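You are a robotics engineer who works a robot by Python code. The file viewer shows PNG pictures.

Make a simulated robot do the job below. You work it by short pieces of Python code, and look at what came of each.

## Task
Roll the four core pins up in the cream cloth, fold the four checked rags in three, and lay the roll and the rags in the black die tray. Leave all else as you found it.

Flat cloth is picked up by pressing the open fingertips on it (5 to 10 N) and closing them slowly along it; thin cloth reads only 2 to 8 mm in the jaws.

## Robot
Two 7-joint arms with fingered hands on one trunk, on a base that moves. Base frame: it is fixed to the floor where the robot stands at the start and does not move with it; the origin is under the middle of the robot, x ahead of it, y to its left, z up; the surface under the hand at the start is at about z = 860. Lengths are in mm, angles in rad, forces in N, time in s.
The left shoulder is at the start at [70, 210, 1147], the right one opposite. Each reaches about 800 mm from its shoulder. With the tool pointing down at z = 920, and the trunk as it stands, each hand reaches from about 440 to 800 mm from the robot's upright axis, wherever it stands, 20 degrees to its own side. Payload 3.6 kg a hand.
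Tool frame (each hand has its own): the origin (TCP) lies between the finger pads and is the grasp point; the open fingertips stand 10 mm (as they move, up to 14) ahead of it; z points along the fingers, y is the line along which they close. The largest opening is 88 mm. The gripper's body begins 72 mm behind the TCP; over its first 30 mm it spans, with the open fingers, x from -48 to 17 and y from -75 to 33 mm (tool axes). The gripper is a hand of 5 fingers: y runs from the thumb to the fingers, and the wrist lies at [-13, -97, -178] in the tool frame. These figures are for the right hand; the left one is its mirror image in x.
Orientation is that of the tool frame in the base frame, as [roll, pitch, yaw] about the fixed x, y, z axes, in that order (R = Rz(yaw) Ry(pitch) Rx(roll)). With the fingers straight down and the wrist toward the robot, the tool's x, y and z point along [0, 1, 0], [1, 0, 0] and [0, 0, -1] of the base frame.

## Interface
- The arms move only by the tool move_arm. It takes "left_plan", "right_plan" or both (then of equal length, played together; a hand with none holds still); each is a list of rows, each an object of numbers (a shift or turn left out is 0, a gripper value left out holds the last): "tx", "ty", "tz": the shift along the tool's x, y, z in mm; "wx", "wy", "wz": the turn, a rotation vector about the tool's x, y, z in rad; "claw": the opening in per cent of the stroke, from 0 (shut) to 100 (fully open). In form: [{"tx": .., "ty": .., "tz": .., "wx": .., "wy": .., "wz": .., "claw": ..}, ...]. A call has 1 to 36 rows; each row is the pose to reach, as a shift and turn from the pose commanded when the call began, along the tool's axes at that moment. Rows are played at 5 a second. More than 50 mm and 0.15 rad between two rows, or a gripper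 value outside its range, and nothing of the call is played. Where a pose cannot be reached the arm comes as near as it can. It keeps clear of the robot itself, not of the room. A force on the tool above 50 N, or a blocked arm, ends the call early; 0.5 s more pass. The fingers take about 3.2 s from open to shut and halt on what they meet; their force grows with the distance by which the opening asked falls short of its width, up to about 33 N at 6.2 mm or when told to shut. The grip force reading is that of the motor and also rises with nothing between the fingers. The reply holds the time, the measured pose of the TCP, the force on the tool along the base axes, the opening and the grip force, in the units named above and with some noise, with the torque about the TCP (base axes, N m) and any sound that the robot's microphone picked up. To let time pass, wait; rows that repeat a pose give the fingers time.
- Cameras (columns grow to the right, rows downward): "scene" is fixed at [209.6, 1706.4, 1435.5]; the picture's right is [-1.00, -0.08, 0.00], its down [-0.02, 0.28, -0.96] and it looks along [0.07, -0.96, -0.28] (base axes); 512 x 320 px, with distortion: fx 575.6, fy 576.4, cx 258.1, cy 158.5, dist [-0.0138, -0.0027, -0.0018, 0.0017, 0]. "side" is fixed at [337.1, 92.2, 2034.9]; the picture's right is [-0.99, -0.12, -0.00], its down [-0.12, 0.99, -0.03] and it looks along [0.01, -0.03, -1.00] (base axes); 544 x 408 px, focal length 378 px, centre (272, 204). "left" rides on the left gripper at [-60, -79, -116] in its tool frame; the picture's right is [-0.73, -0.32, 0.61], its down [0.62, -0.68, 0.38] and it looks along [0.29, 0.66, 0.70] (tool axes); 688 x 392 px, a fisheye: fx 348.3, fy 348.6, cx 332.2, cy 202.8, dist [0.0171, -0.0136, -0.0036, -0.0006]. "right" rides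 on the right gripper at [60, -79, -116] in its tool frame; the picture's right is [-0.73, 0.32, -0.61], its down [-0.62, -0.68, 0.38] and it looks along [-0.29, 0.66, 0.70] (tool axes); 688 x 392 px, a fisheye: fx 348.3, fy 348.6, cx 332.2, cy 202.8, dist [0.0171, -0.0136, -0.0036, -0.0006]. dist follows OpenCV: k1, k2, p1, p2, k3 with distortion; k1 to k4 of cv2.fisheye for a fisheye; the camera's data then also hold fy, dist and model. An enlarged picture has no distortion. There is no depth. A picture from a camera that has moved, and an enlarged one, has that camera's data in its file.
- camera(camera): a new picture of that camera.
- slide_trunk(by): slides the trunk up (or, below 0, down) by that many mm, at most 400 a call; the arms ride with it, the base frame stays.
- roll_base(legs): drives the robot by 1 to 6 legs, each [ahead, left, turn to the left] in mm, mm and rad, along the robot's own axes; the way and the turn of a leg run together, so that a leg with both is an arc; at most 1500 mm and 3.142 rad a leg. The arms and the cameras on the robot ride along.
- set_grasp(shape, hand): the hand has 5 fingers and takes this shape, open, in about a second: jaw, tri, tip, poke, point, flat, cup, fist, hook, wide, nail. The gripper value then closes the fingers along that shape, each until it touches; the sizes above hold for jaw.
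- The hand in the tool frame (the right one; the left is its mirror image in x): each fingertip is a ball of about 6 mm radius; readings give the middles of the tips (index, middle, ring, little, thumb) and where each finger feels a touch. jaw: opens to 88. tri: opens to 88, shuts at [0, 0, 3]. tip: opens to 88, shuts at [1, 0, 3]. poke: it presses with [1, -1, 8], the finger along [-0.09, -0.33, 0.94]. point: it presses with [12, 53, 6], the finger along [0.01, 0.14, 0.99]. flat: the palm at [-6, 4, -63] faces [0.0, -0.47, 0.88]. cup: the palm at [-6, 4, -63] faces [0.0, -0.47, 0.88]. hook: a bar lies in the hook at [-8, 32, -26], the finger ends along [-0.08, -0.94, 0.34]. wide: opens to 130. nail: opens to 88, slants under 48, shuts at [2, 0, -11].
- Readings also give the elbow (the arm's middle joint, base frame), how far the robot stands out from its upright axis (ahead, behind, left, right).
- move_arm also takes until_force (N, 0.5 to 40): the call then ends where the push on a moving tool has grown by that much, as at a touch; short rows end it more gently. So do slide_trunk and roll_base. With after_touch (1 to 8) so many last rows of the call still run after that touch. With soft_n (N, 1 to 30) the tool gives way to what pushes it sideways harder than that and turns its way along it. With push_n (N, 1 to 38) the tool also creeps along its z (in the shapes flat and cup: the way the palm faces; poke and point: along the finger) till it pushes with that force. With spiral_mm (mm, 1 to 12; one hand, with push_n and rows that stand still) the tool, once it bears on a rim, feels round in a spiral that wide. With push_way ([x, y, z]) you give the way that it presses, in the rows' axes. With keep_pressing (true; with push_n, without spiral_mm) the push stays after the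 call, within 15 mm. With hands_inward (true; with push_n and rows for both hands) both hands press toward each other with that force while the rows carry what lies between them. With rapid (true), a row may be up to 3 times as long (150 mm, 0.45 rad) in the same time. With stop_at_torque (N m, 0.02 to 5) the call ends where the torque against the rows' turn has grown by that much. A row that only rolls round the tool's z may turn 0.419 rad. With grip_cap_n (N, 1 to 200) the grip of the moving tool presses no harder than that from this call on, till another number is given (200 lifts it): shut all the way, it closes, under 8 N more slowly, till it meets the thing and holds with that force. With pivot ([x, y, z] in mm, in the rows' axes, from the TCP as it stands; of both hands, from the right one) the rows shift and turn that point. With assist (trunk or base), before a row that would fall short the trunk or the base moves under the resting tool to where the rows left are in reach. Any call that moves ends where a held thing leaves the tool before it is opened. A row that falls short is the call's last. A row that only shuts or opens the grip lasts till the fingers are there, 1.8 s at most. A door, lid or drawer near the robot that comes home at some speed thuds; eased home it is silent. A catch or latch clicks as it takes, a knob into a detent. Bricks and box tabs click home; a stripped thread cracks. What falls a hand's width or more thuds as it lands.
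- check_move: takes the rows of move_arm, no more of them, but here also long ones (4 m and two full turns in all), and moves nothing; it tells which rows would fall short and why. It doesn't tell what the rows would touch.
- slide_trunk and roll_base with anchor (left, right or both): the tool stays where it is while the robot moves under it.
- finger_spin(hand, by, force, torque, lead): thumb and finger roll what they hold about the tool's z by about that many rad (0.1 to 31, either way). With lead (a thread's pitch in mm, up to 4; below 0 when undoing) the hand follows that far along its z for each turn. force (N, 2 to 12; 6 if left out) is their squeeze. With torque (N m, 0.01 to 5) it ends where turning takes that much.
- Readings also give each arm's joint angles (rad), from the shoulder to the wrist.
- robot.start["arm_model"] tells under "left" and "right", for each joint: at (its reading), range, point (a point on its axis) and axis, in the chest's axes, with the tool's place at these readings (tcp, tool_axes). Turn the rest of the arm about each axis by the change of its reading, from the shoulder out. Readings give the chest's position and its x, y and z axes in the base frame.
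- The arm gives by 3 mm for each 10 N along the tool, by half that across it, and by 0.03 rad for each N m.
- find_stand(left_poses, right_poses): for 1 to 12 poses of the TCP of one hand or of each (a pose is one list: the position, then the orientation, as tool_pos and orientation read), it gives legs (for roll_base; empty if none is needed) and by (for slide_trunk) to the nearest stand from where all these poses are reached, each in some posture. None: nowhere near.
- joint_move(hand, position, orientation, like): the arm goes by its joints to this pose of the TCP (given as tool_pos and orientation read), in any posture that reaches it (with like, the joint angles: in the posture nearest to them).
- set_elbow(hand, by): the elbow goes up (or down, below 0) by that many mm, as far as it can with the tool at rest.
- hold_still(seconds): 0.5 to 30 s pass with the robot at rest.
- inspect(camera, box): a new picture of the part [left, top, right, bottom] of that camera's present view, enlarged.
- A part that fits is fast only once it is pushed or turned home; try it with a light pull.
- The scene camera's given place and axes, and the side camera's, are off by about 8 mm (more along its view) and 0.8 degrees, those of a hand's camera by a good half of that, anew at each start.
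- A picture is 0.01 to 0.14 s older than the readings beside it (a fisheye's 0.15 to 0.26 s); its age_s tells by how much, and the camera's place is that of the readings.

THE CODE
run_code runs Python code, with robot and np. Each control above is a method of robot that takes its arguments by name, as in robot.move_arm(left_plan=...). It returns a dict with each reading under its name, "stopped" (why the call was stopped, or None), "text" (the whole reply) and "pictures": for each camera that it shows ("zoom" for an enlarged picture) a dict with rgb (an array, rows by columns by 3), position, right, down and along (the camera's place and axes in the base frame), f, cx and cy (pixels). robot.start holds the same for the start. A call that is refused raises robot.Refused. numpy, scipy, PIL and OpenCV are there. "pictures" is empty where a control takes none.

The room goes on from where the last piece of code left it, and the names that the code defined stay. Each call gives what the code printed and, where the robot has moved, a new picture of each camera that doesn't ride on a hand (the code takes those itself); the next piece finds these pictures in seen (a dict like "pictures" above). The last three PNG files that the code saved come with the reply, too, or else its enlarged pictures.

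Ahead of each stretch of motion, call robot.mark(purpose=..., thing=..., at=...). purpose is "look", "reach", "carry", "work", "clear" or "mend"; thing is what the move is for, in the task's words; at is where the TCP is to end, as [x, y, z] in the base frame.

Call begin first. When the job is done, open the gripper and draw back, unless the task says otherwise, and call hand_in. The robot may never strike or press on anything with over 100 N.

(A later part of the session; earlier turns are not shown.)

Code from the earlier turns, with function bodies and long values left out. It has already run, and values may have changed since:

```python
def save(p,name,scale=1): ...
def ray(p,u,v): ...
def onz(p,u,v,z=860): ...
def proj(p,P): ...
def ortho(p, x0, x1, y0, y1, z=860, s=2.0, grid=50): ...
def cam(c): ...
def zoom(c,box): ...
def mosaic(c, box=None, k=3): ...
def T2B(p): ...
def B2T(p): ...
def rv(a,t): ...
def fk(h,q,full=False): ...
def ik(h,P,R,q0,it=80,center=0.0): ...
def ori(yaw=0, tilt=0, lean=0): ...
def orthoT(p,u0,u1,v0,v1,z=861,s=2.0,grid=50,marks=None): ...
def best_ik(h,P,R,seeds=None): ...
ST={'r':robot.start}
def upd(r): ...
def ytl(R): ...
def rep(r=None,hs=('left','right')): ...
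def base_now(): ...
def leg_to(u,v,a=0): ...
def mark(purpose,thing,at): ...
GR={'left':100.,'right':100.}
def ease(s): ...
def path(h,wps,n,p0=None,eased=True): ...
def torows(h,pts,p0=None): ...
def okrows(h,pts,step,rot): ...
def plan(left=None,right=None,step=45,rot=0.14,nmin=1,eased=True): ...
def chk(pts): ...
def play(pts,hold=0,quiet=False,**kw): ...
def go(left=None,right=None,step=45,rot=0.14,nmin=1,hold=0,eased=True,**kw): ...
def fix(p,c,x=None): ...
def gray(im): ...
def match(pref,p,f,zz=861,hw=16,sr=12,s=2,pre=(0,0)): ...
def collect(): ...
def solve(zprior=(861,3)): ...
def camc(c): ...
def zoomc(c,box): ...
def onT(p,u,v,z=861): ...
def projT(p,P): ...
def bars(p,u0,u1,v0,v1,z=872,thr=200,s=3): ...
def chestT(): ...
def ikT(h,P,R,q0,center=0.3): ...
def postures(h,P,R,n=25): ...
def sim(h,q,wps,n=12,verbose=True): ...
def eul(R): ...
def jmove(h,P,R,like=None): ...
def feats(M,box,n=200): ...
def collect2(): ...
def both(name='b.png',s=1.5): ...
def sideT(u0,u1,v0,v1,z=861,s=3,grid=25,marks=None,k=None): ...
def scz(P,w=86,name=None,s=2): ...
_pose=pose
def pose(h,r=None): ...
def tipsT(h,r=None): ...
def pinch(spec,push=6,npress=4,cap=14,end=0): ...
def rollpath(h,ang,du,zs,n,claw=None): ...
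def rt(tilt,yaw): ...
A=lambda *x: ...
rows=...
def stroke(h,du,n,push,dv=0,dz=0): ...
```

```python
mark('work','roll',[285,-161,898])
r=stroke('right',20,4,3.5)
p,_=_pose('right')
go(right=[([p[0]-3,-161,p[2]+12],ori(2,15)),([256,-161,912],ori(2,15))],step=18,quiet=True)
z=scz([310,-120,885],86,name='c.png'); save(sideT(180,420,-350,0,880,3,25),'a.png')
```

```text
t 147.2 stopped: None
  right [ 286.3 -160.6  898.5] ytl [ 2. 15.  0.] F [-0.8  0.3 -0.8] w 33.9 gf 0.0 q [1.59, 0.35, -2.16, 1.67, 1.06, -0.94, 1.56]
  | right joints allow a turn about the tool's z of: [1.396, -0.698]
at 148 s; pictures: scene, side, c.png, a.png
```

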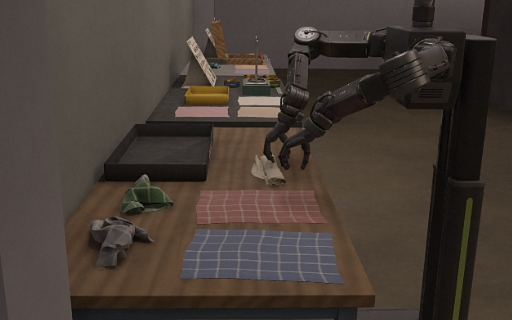

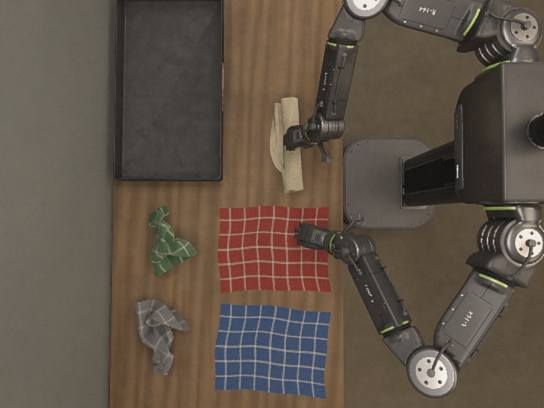

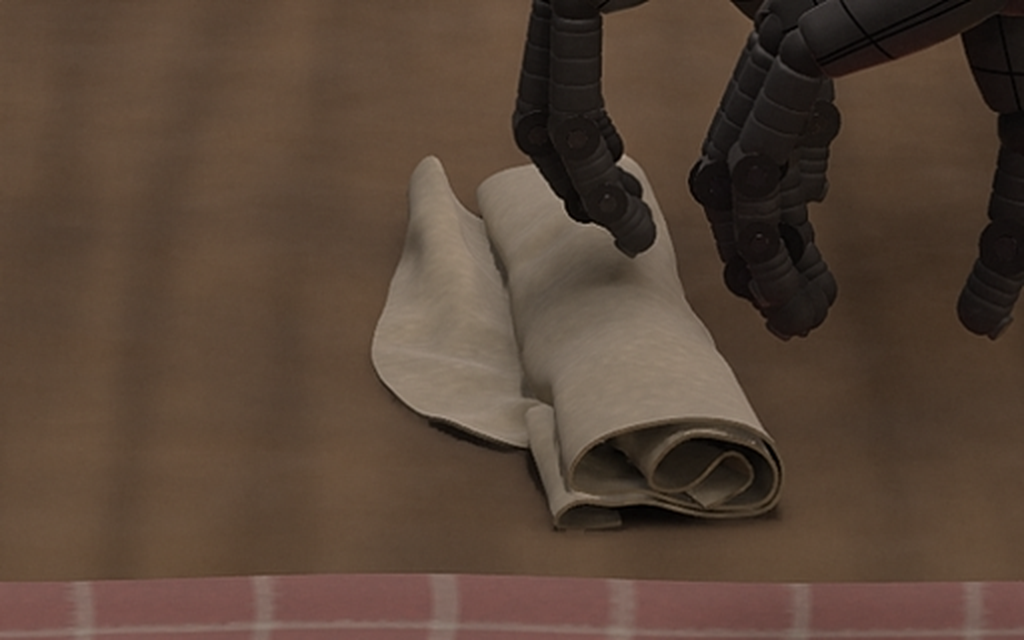

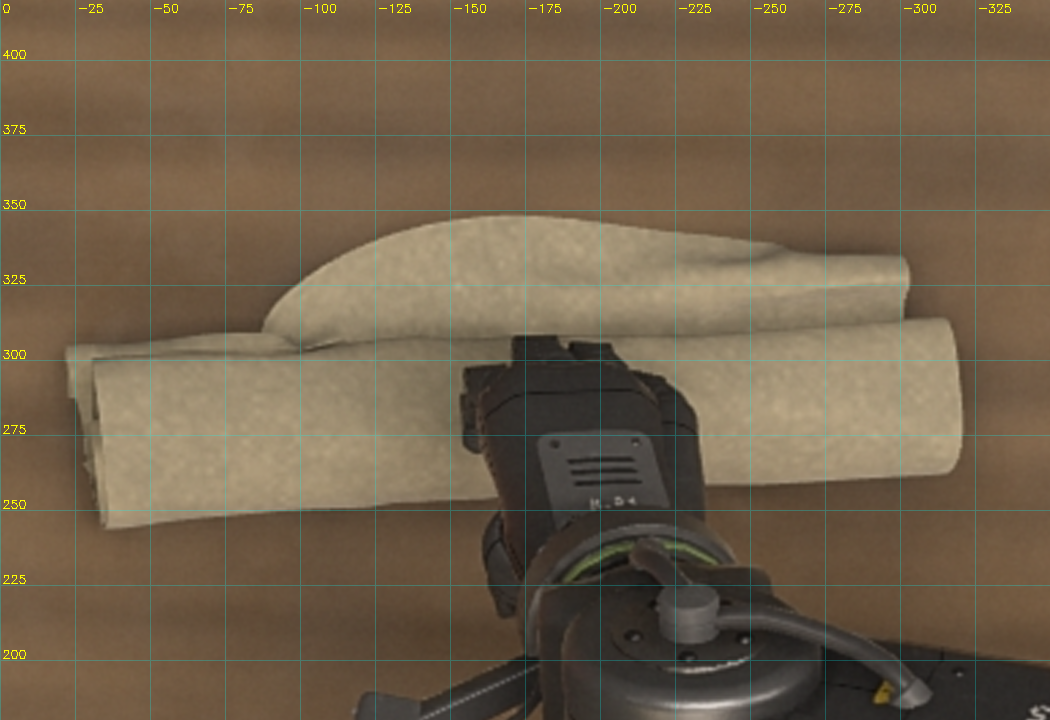

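```python
mark('work','roll',[290,-161,895])
go(right=[([244,-161,902],ori(2,15))],quiet=True)
r=go(right=[([244,-161,882],ori(2,15))],step=3,eased=False,until_force=3); print(tipsT('right')[0])
r=stroke('right',42,11,4)
print(tipsT('right'))
a,b=both(); z=scz([310,-120,885],86,name='c.png'); save(sideT(180,420,-350,0,880,3,25),'a.png')
```

```text
t 150.4 stopped: stopped in row 4 (right hand): the force on the tool changed by as much as was asked; the commanded pose now lies on the row's line, as far along as the tool got
  right [ 244.4 -161.4  897.9] ytl [ 1.9 14.9 -0. ] F [-0.5  0.8  0.3] w 34.4 gf 0.1 q [1.59, 0.39, -2.17, 1.84, 0.96, -1.0, 1.71]
  | right joints allow a turn about the tool's z of: [1.571, -0.698] | stopped in row 4 (right hand): the force on the tool changed by as much as was asked; the commanded pose now lies on the row's line, as far along as the tool got
[ 265.6 -155.5  888.3]
t 153.3 stopped: None
  right [ 285.2 -160.6  897.1] ytl [ 1.9 15.  -0.1] F [-3.   0.3  6.5] w 34.9 gf 0.0 q [1.58, 0.36, -2.14, 1.67, 1.06, -0.95, 1.55]
  | right joints allow a turn about the tool's z of: [1.396, -0.698]
[[ 308.1 -155.3  890.6]
 [ 307.5 -169.   891.3]
 [ 309.5 -182.3  893.3]
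 [ 312.6 -193.9  902.2]
 [ 261.1 -161.8  903.8]]
at 154 s; pictures: scene, side, b.png, c.png, a.png
```

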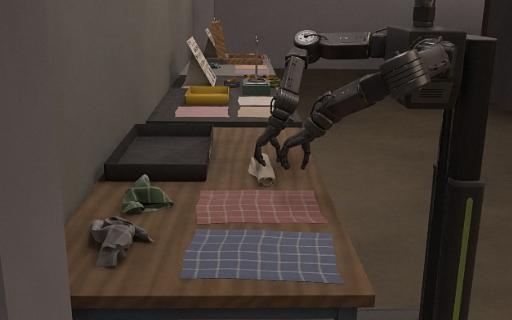

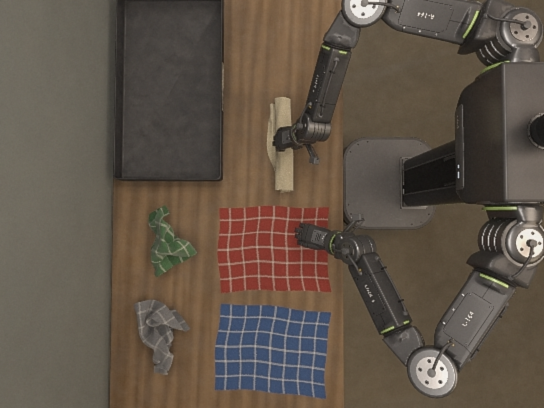

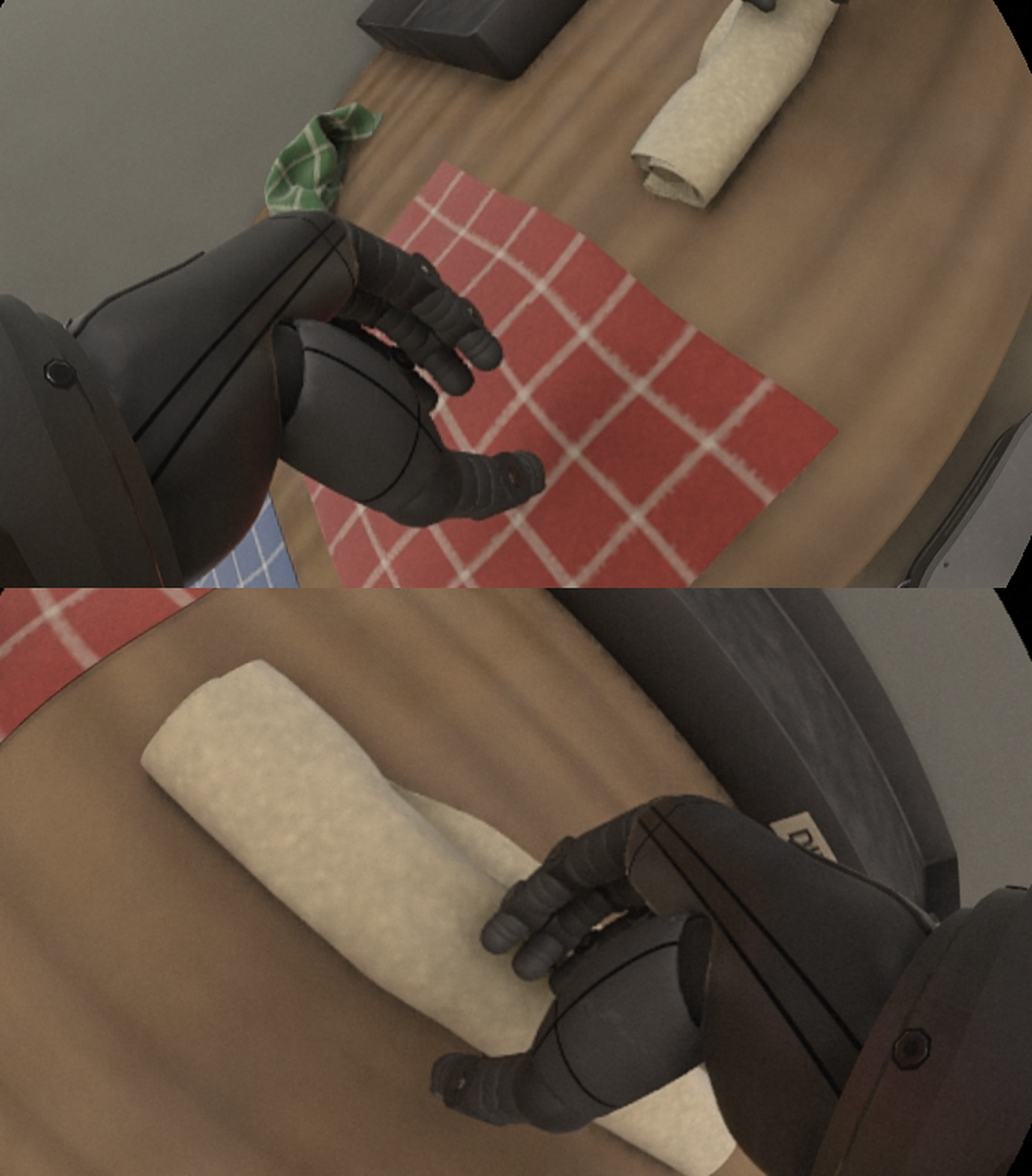

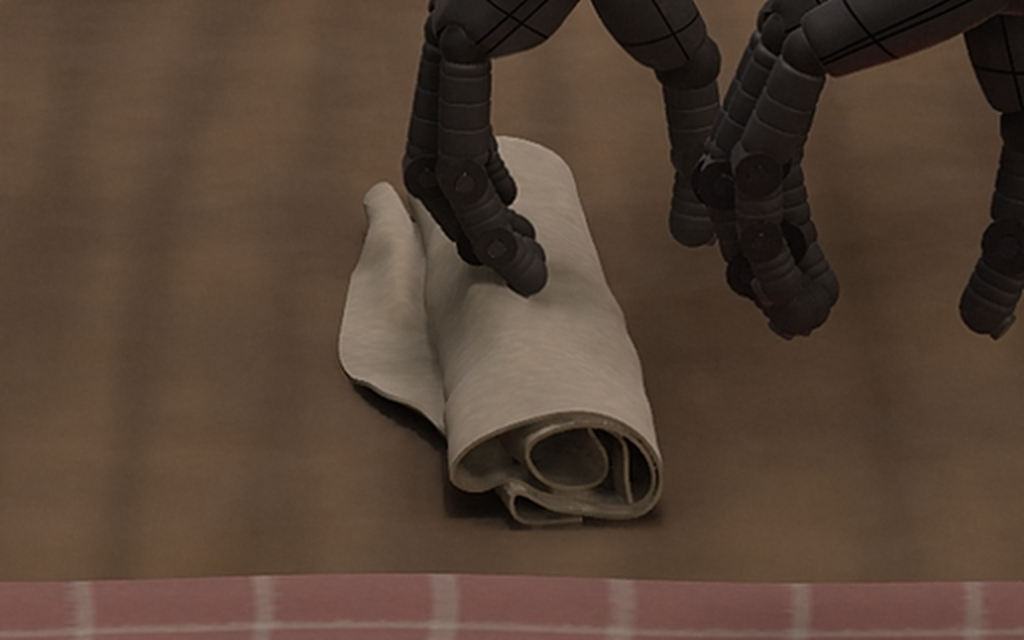

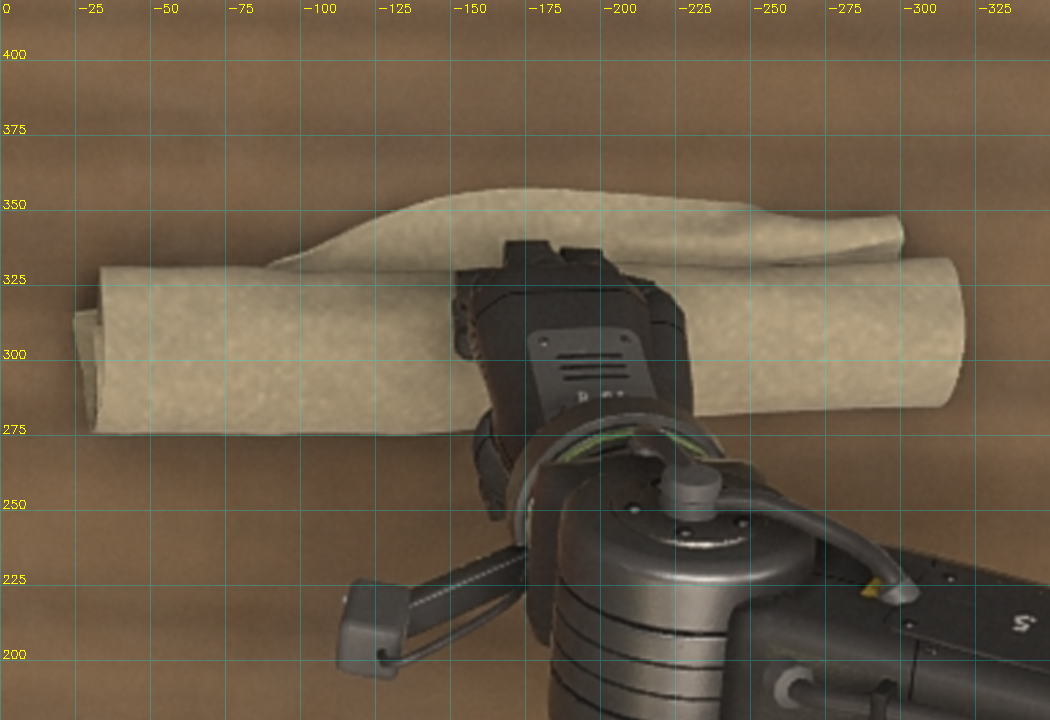

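```python
mark('work','roll',[305,-161,895])
r=stroke('right',20,7,3.2)
z=scz([330,-120,885],86,name='b.png'); save(sideT(230,430,-350,0,880,3,25),'a.png')
```

```text
t 155.8 stopped: None
  right [ 305.1 -161.1  900.8] ytl [ 1.9 15.3 -0.1] F [-2.5  0.4  4.7] w 34.0 gf 0.1 q [1.58, 0.34, -2.12, 1.59, 1.12, -0.93, 1.46]
  | right joints allow a turn about the tool's z of: [1.222, -1.92]
at 156 s; pictures: scene, side, b.png, a.png
```

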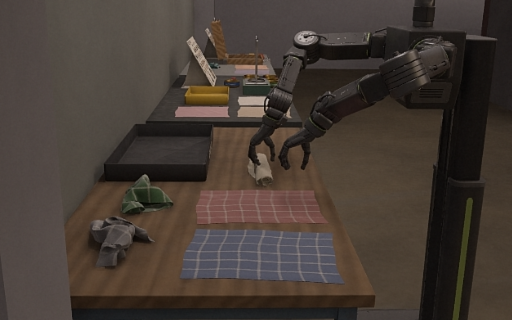

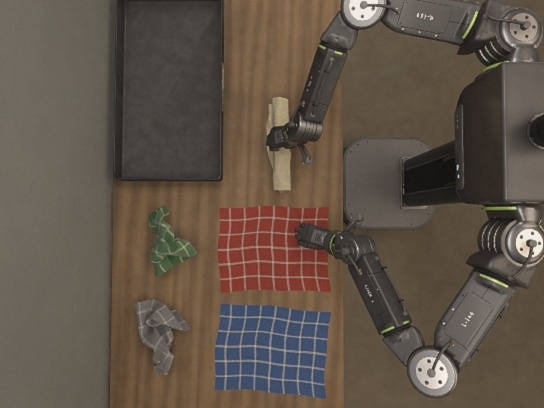

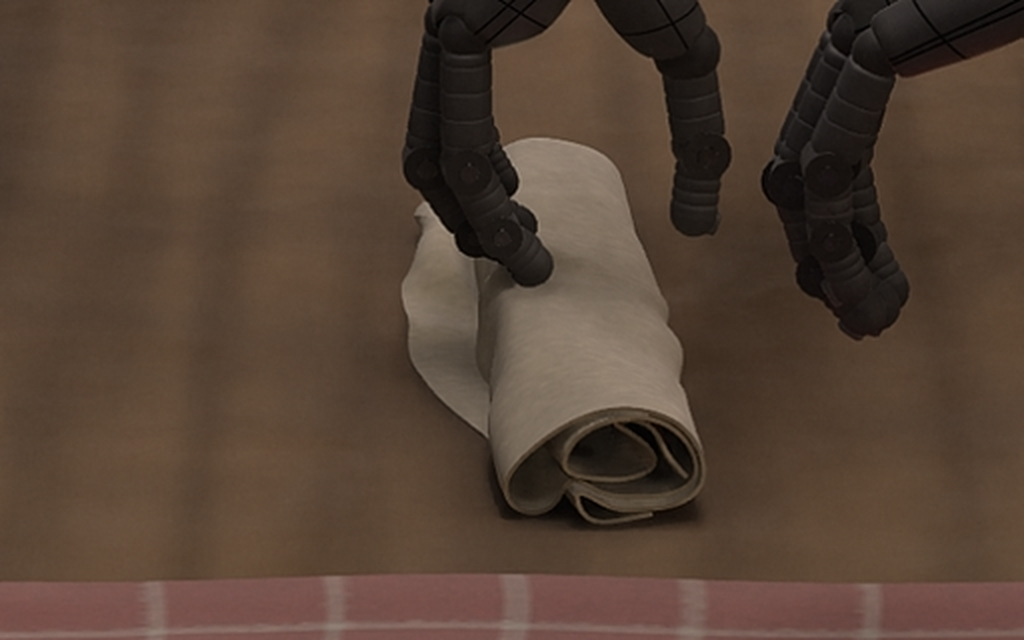

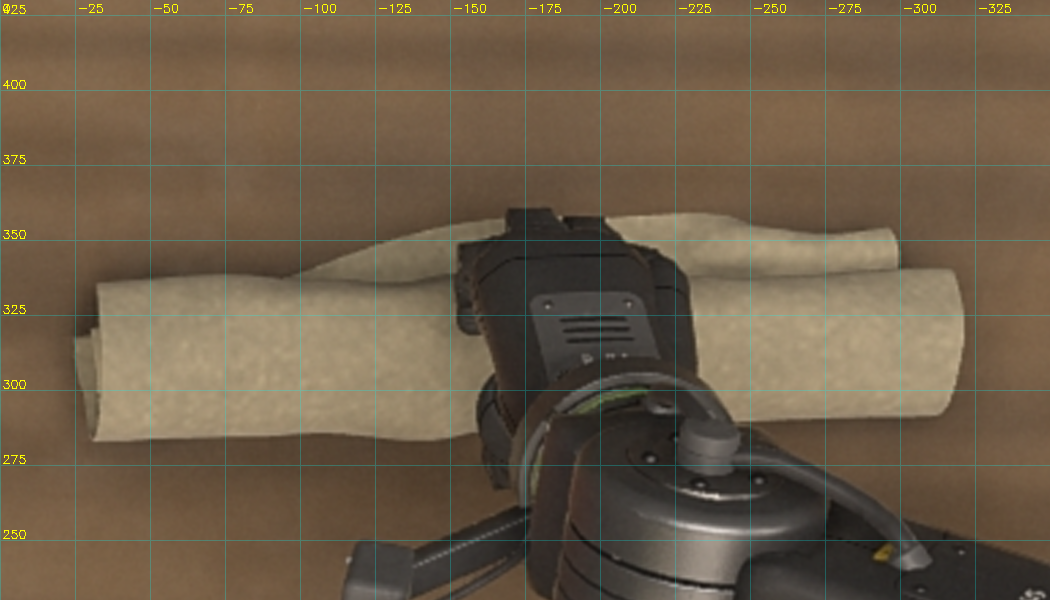

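```python
mark('work','roll',[319,-161,898])
r=stroke('right',14,5,3.0)
p,_=_pose('right')
go(right=[([p[0]-3,-161,p[2]+12],ori(2,15)),([283,-161,912],ori(2,15))],step=18,quiet=True)
z=scz([330,-120,885],86,name='b.png'); save(sideT(230,430,-350,0,880,3,25),'a.png')
```

```text
t 157.4 stopped: None
  right [ 320.1 -161.4  899.9] ytl [ 1.9 15.5 -0.1] F [-0.4  0.4 -0.9] w 34.4 gf 0.0 q [1.56, 0.33, -2.11, 1.51, 1.15, -0.92, 1.4]
  | right joints allow a turn about the tool's z of: [1.222, -1.745]
at 159 s; pictures: scene, side, b.png, a.png
```

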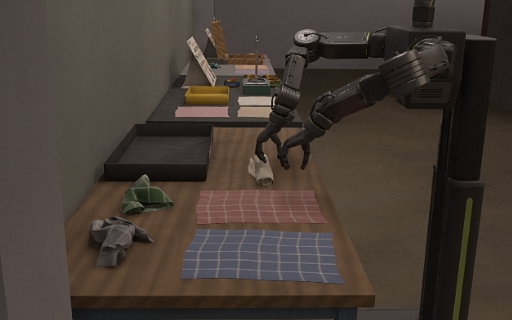

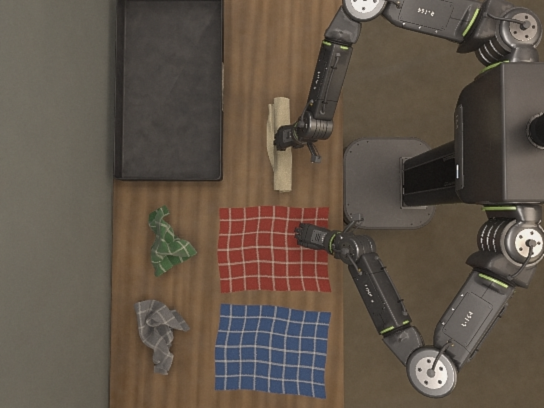

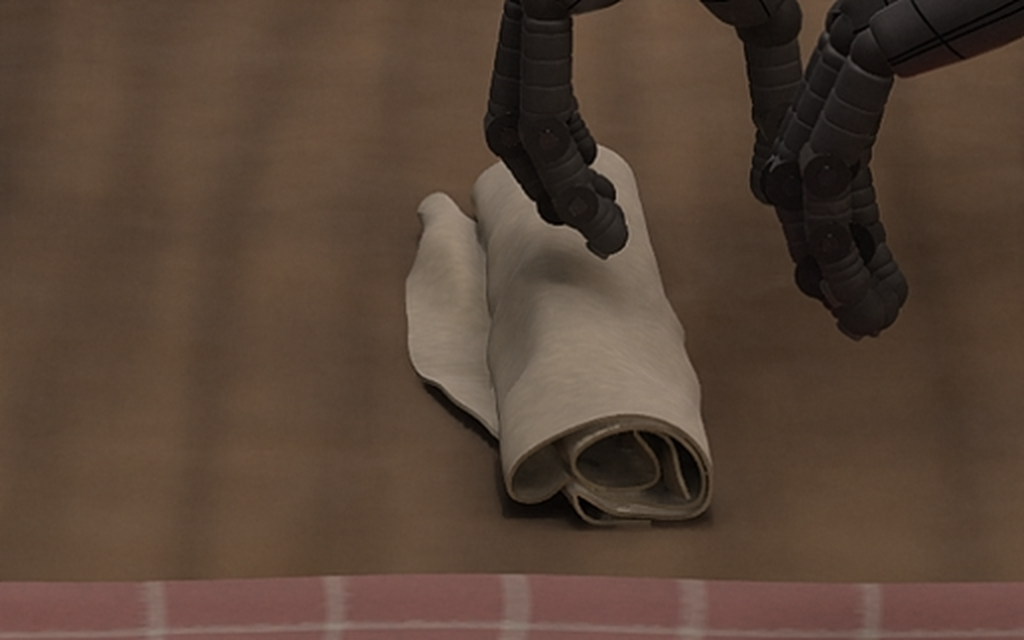

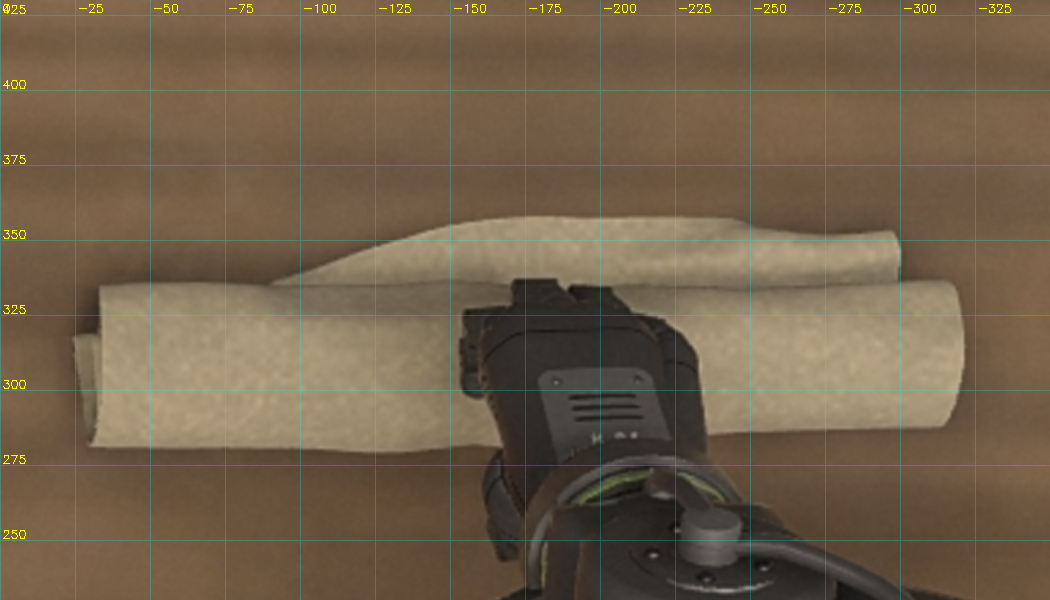

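```python
mark('work','roll',[318,-168,895])
go(right=[([272,-168,903],ori(2,15))],quiet=True)
r=go(right=[([272,-168,880],ori(2,15))],step=3.5,eased=False,until_force=3); print(tipsT('right')[0])
r=stroke('right',52,15,3.0)
print(tipsT('right'))
a,b=both(); z=scz([330,-120,885],86,name='c.png'); save(sideT(230,430,-350,0,880,3,25),'a.png')
```

```text
t 160.9 stopped: stopped in row 5 (right hand): the force on the tool changed by as much as was asked; the commanded pose now lies on the row's line, as far along as the tool got
  right [ 272.2 -168.   894.2] ytl [ 1.9 15.  -0.2] F [0.5 0.8 0.8] w 34.5 gf 0.0 q [1.56, 0.39, -2.14, 1.73, 1.0, -0.97, 1.59]
  | right joints allow a turn about the tool's z of: [1.396, -0.698] | stopped in row 5 (right hand): the force on the tool changed by as much as was asked; the commanded pose now lies on the row's line, as far along as the tool got
[ 293.9 -162.5  883.8]
t 164.6 stopped: None
  right [ 322.8 -167.1  892.9] ytl [ 1.8 14.9 -0.3] F [-2.9  0.8  4.1] w 35.2 gf 0.0 q [1.53, 0.34, -2.1, 1.5, 1.12, -0.92, 1.39]
  | right joints allow a turn about the tool's z of: [1.222, -1.745]
[[ 345.4 -161.3  885.5]
 [ 345.3 -176.9  885.5]
 [ 347.1 -188.8  888.2]
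 [ 350.2 -200.4  897.1]
 [ 298.7 -168.3  898.6]]
at 165 s; pictures: scene, side, b.png, c.png, a.png
```

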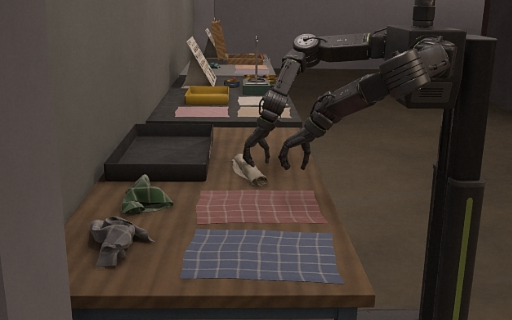

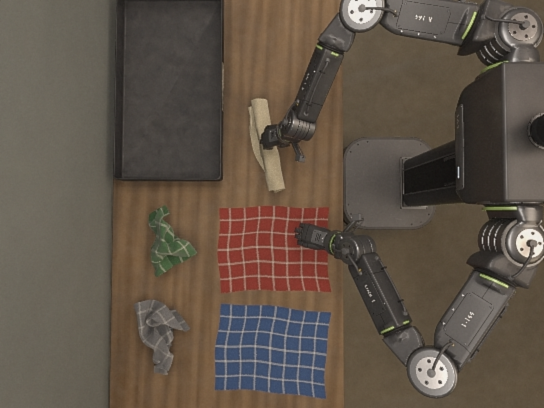

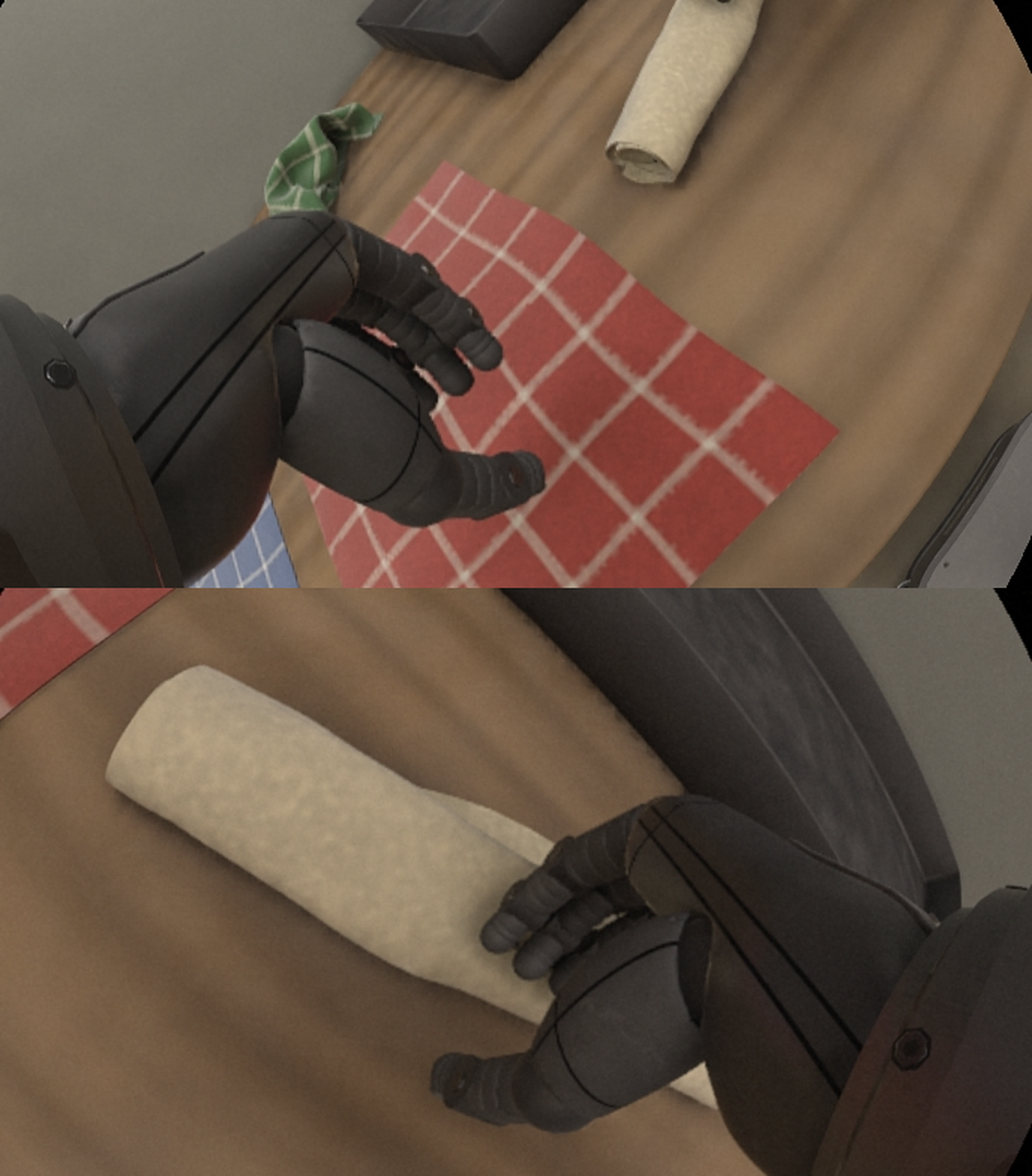

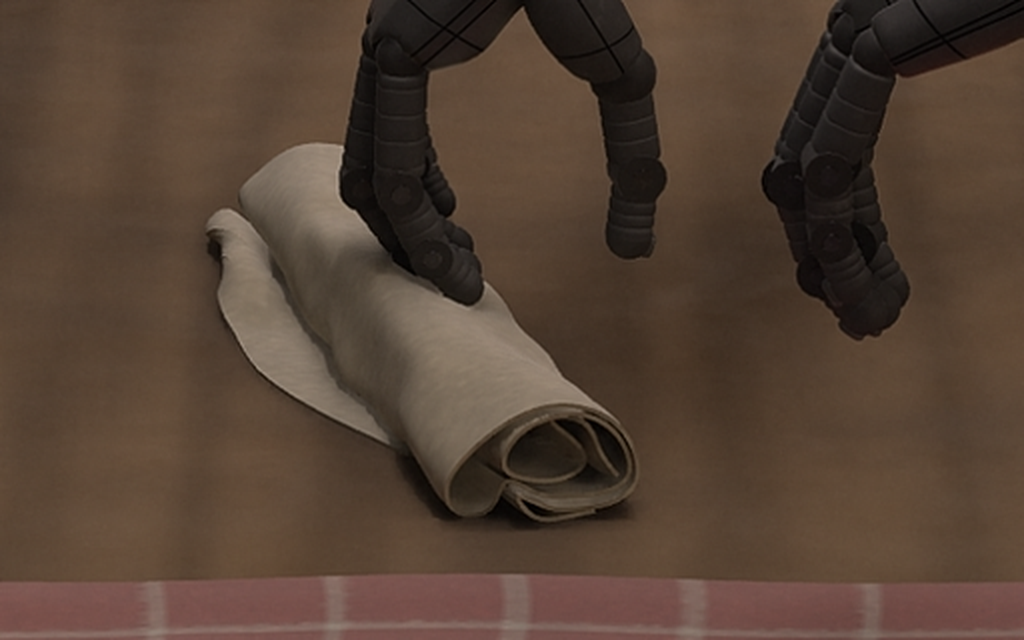

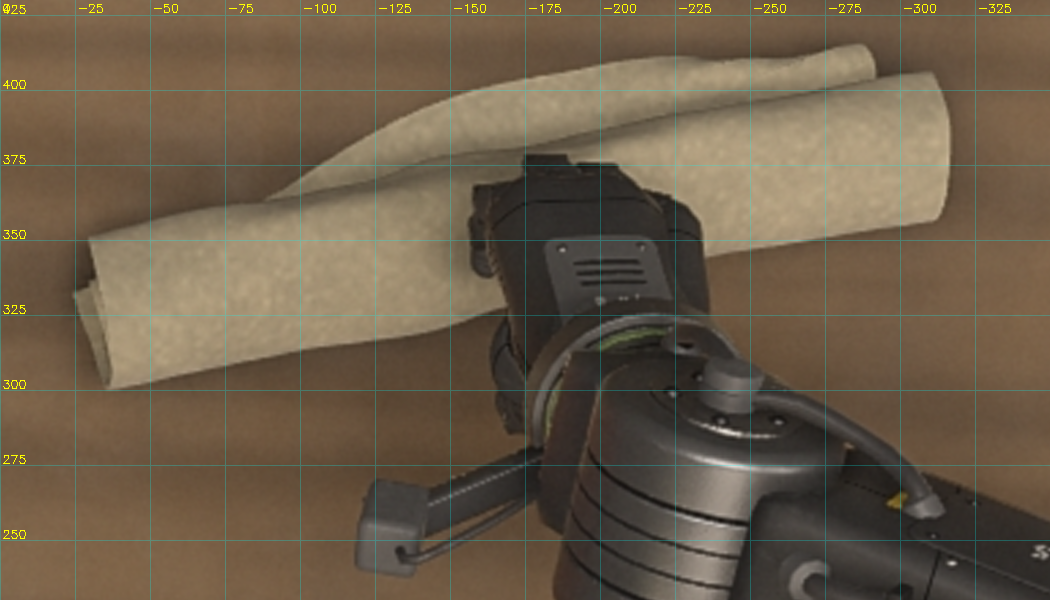

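```python
mark('mend','roll',[360,-168,874])
go(right=[([324,-167,912],ori(4,12),55),([352,-168,912],ori(10,0),76),([359,-168,895],ori(11,-3),78)],step=16,rot=0.1,hold=1,quiet=True)
save(sideT(230,430,-350,0,880,3,25),'a.png')
r=go(right=[([359,-168,873.5],ori(11,-3))],step=8,until_force=4); print(tipsT('right'))
a,b=both(); z=scz([350,-120,885],86,name='c.png')
```

```text
t 168.1 stopped: None
  right [ 359.2 -168.4  873.5] ytl [11.2 -2.8 -0.1] F [ 0.6 -0.3 -0.4] w 71.2 gf 0.1 q [1.44, 0.39, -2.11, 1.51, 0.57, -0.78, 1.59]
  | right joints allow a turn about the tool's z of: [1.745, -0.698]
[[ 398.  -156.3  871.1]
 [ 399.9 -169.   872.1]
 [ 404.  -183.6  875.6]
 [ 404.6 -197.3  887.9]
 [ 318.3 -176.2  868.7]]
at 168 s; pictures: scene, side, a.png, b.png, c.png
```

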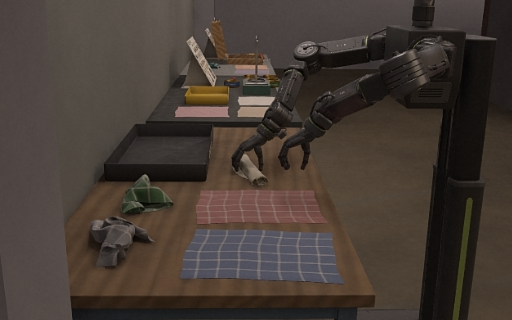

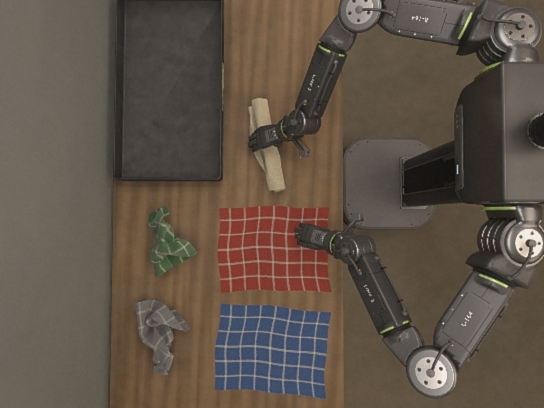

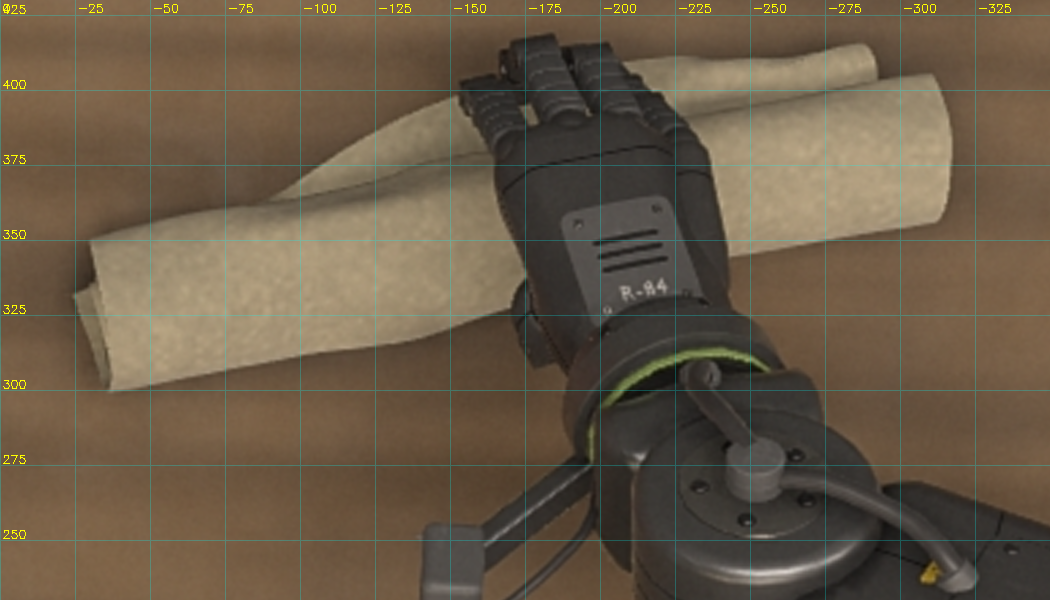

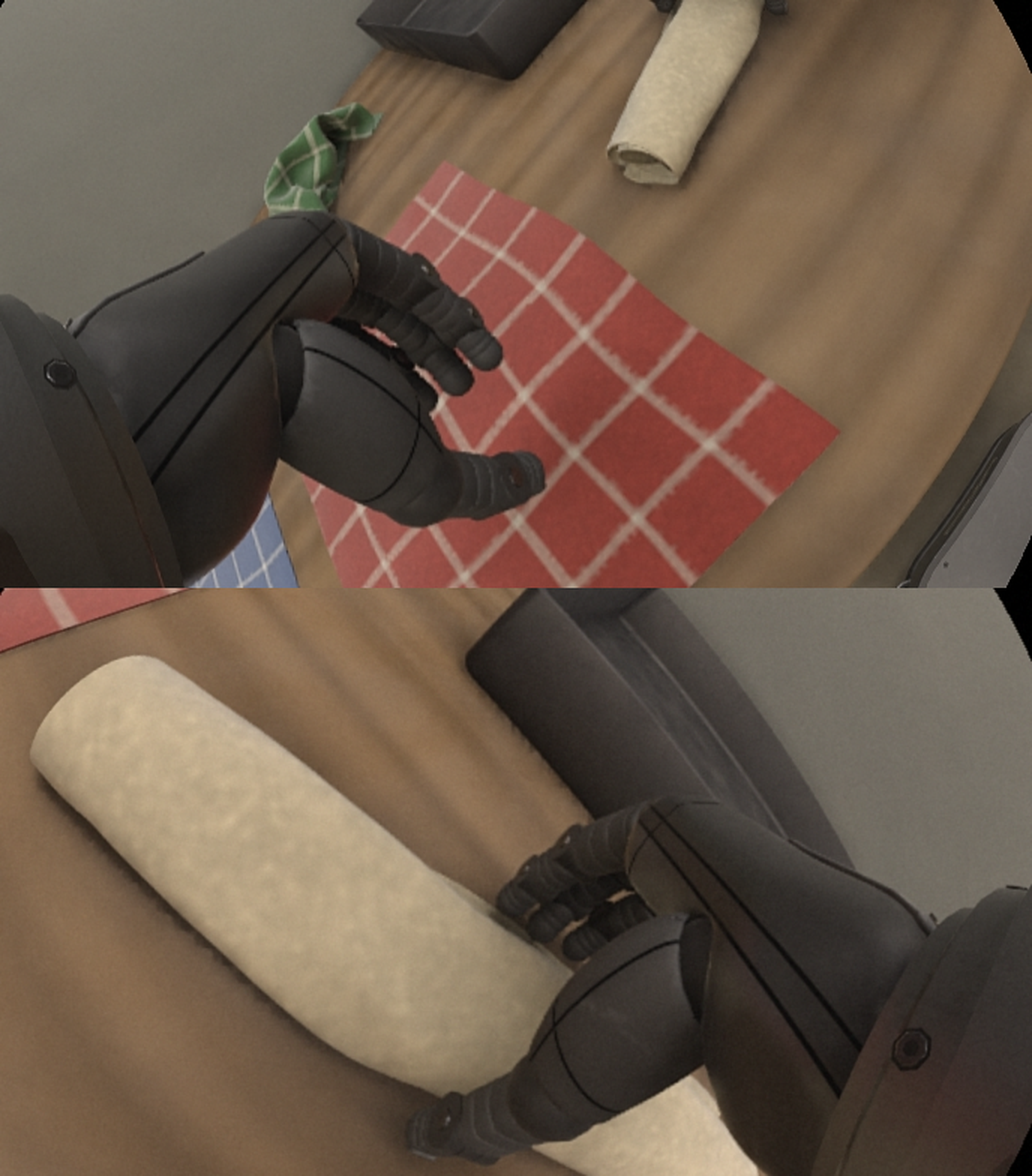

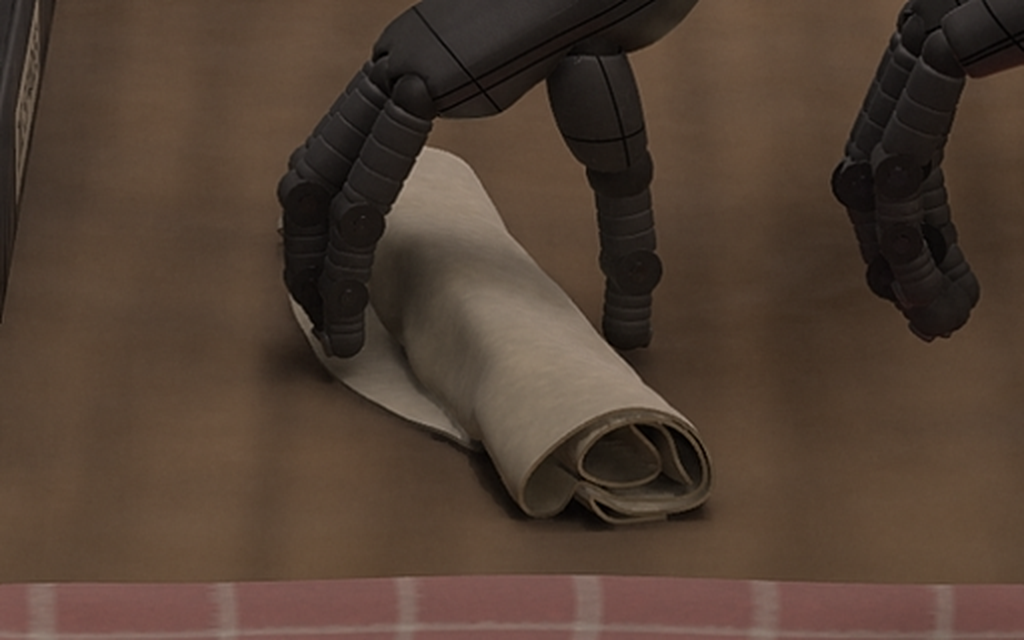

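```python
mark('work','roll',[359,-168,874])
r=play({'right':[(A(359,-168,873.5),ori(11,-3),0)]*2},hold=3,grip_cap_n=16)
print(tipsT('right'))
a,b=both(); z=scz([350,-120,885],86,name='c.png'); save(sideT(230,430,-350,0,880,3,25),'a.png')
```

```text
t 169.7 stopped: None
  right [ 359.6 -167.7  873.5] ytl [11.2 -3.4  0.2] F [0.9 0.1 0.8] w 39.1 gf 0.1 q [1.43, 0.39, -2.1, 1.52, 0.55, -0.78, 1.61]
  | left_mean force: [-0.36, 0.44, -0.01] | right_mean force: [0.25, 0.08, 0.15] | right joints allow a turn about the tool's z of: [1.745, -0.698]
[[ 378.3 -159.6  870.6]
 [ 381.9 -172.2  869.6]
 [ 384.  -186.6  873.3]
 [ 383.5 -199.   884.6]
 [ 328.  -173.8  867.9]]
at 172 s; pictures: scene, side, b.png, c.png, a.png
```

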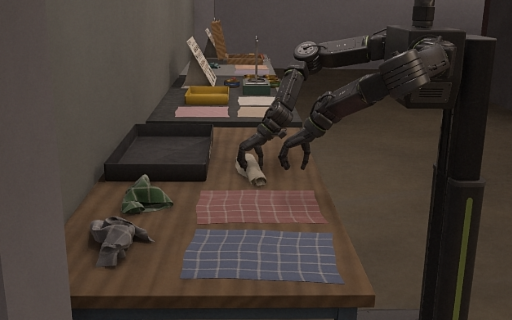

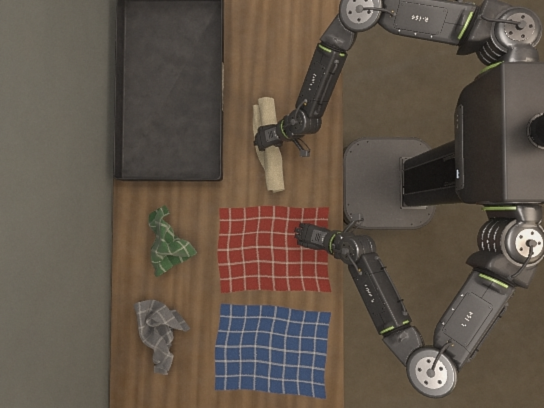

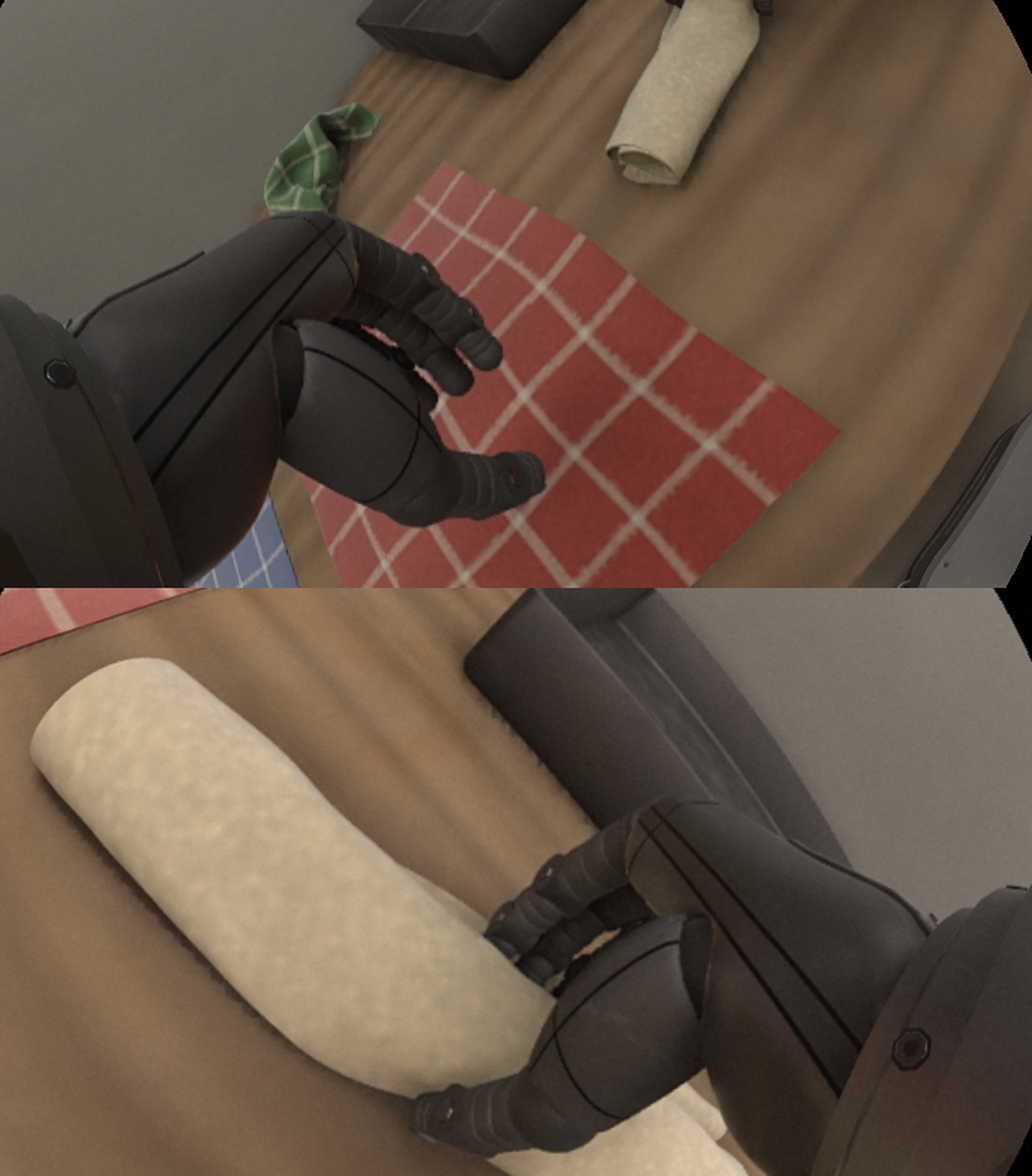

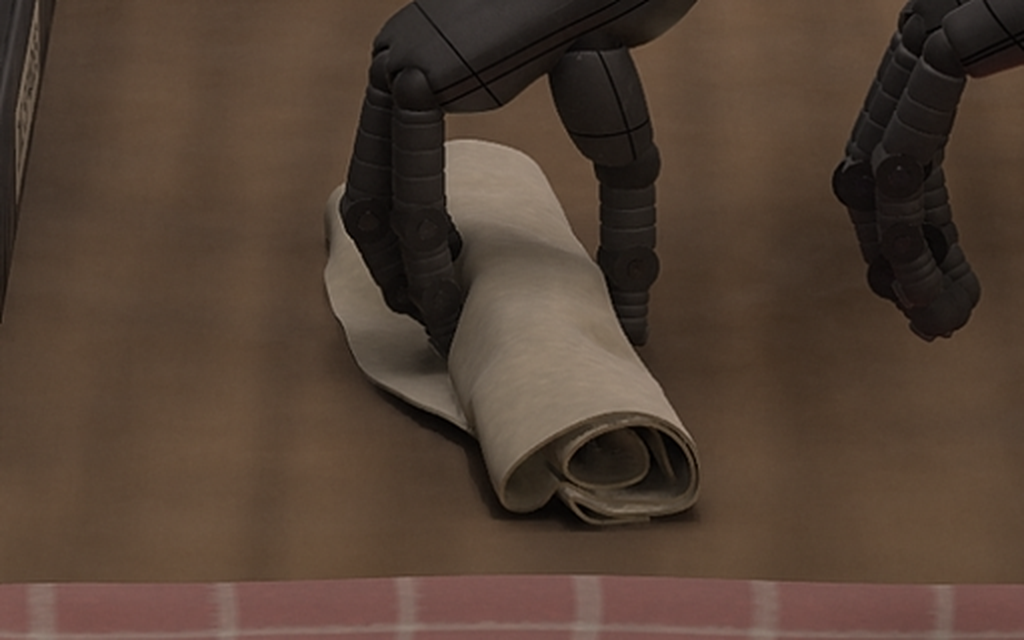

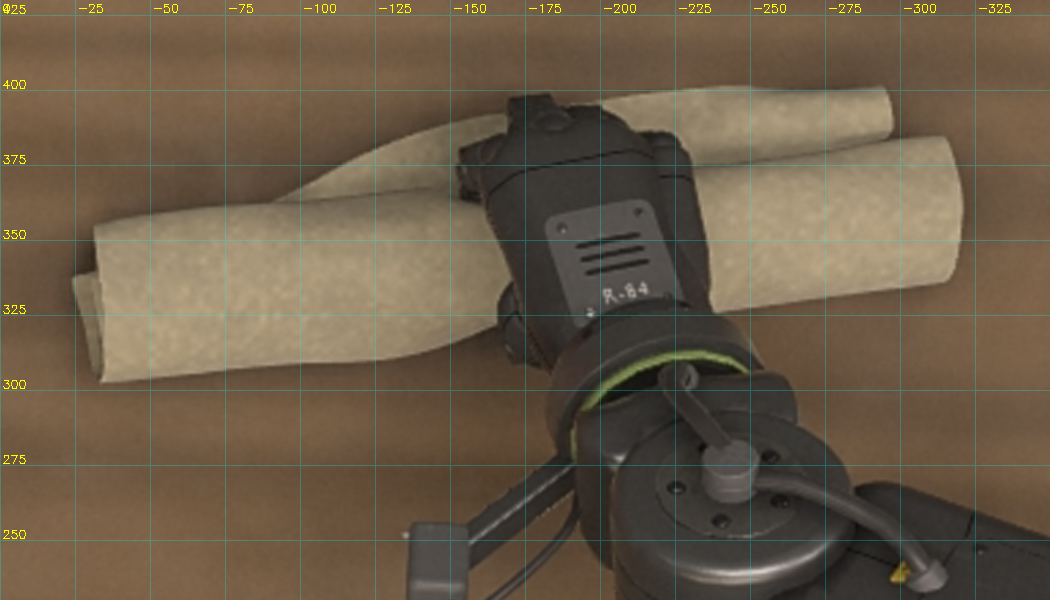

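```python
r=upd(robot.hold_still(seconds=0.5)); rep(r,('right',)); print(tipsT('right'))
mark('work','roll',[262,-168,880])
r=go(right=[([345,-168,880],ori(10,-3)),([262,-168,881],ori(7,-3))],step=20)
print(tipsT('right'), r['right_ft_torque'])
a,b=both(); z=scz([270,-120,885],86,name='c.png'); save(sideT(180,380,-350,0,880,3,25),'a.png')
```

```text
t 172.0 stopped: None
  right [ 359.8 -167.7  873.2] ytl [11.2 -3.4  0.2] F [2.  0.3 4.7] w 33.3 gf 16.3 q [1.44, 0.39, -2.1, 1.52, 0.56, -0.78, 1.6]
  | left_mean force: [-0.3, 0.46, 0.05] | right_mean force: [2.08, 0.35, 4.57]
[[ 367.7 -159.9  871.8]
 [ 369.5 -175.8  872.9]
 [ 370.4 -189.8  874.8]
 [ 369.3 -202.4  884.9]
 [ 319.5 -173.9  870.5]]
t 174.4 stopped: None
  right [ 261.  -166.3  882.6] ytl [ 6.9 -3.2 -0.3] F [ 0.9 -0.1  4.2] w 7.6 gf 16.1 q [1.42, 0.48, -2.12, 1.92, 0.4, -1.13, 1.85]
  | right_touch: [-, [-13.3, 1.9, 12.0], -, -, -] | right joints allow a turn about the tool's z of: [1.92, -1.222]
[[ 262.6 -160.4  881. ]
 [ 266.4 -177.5  878.7]
 [ 265.9 -189.2  886. ]
 [ 264.5 -201.2  894.2]
 [ 223.6 -168.   878.9]] [-0.04, -0.07, 0.08]
at 175 s; pictures: scene, side, b.png, c.png, a.png
```

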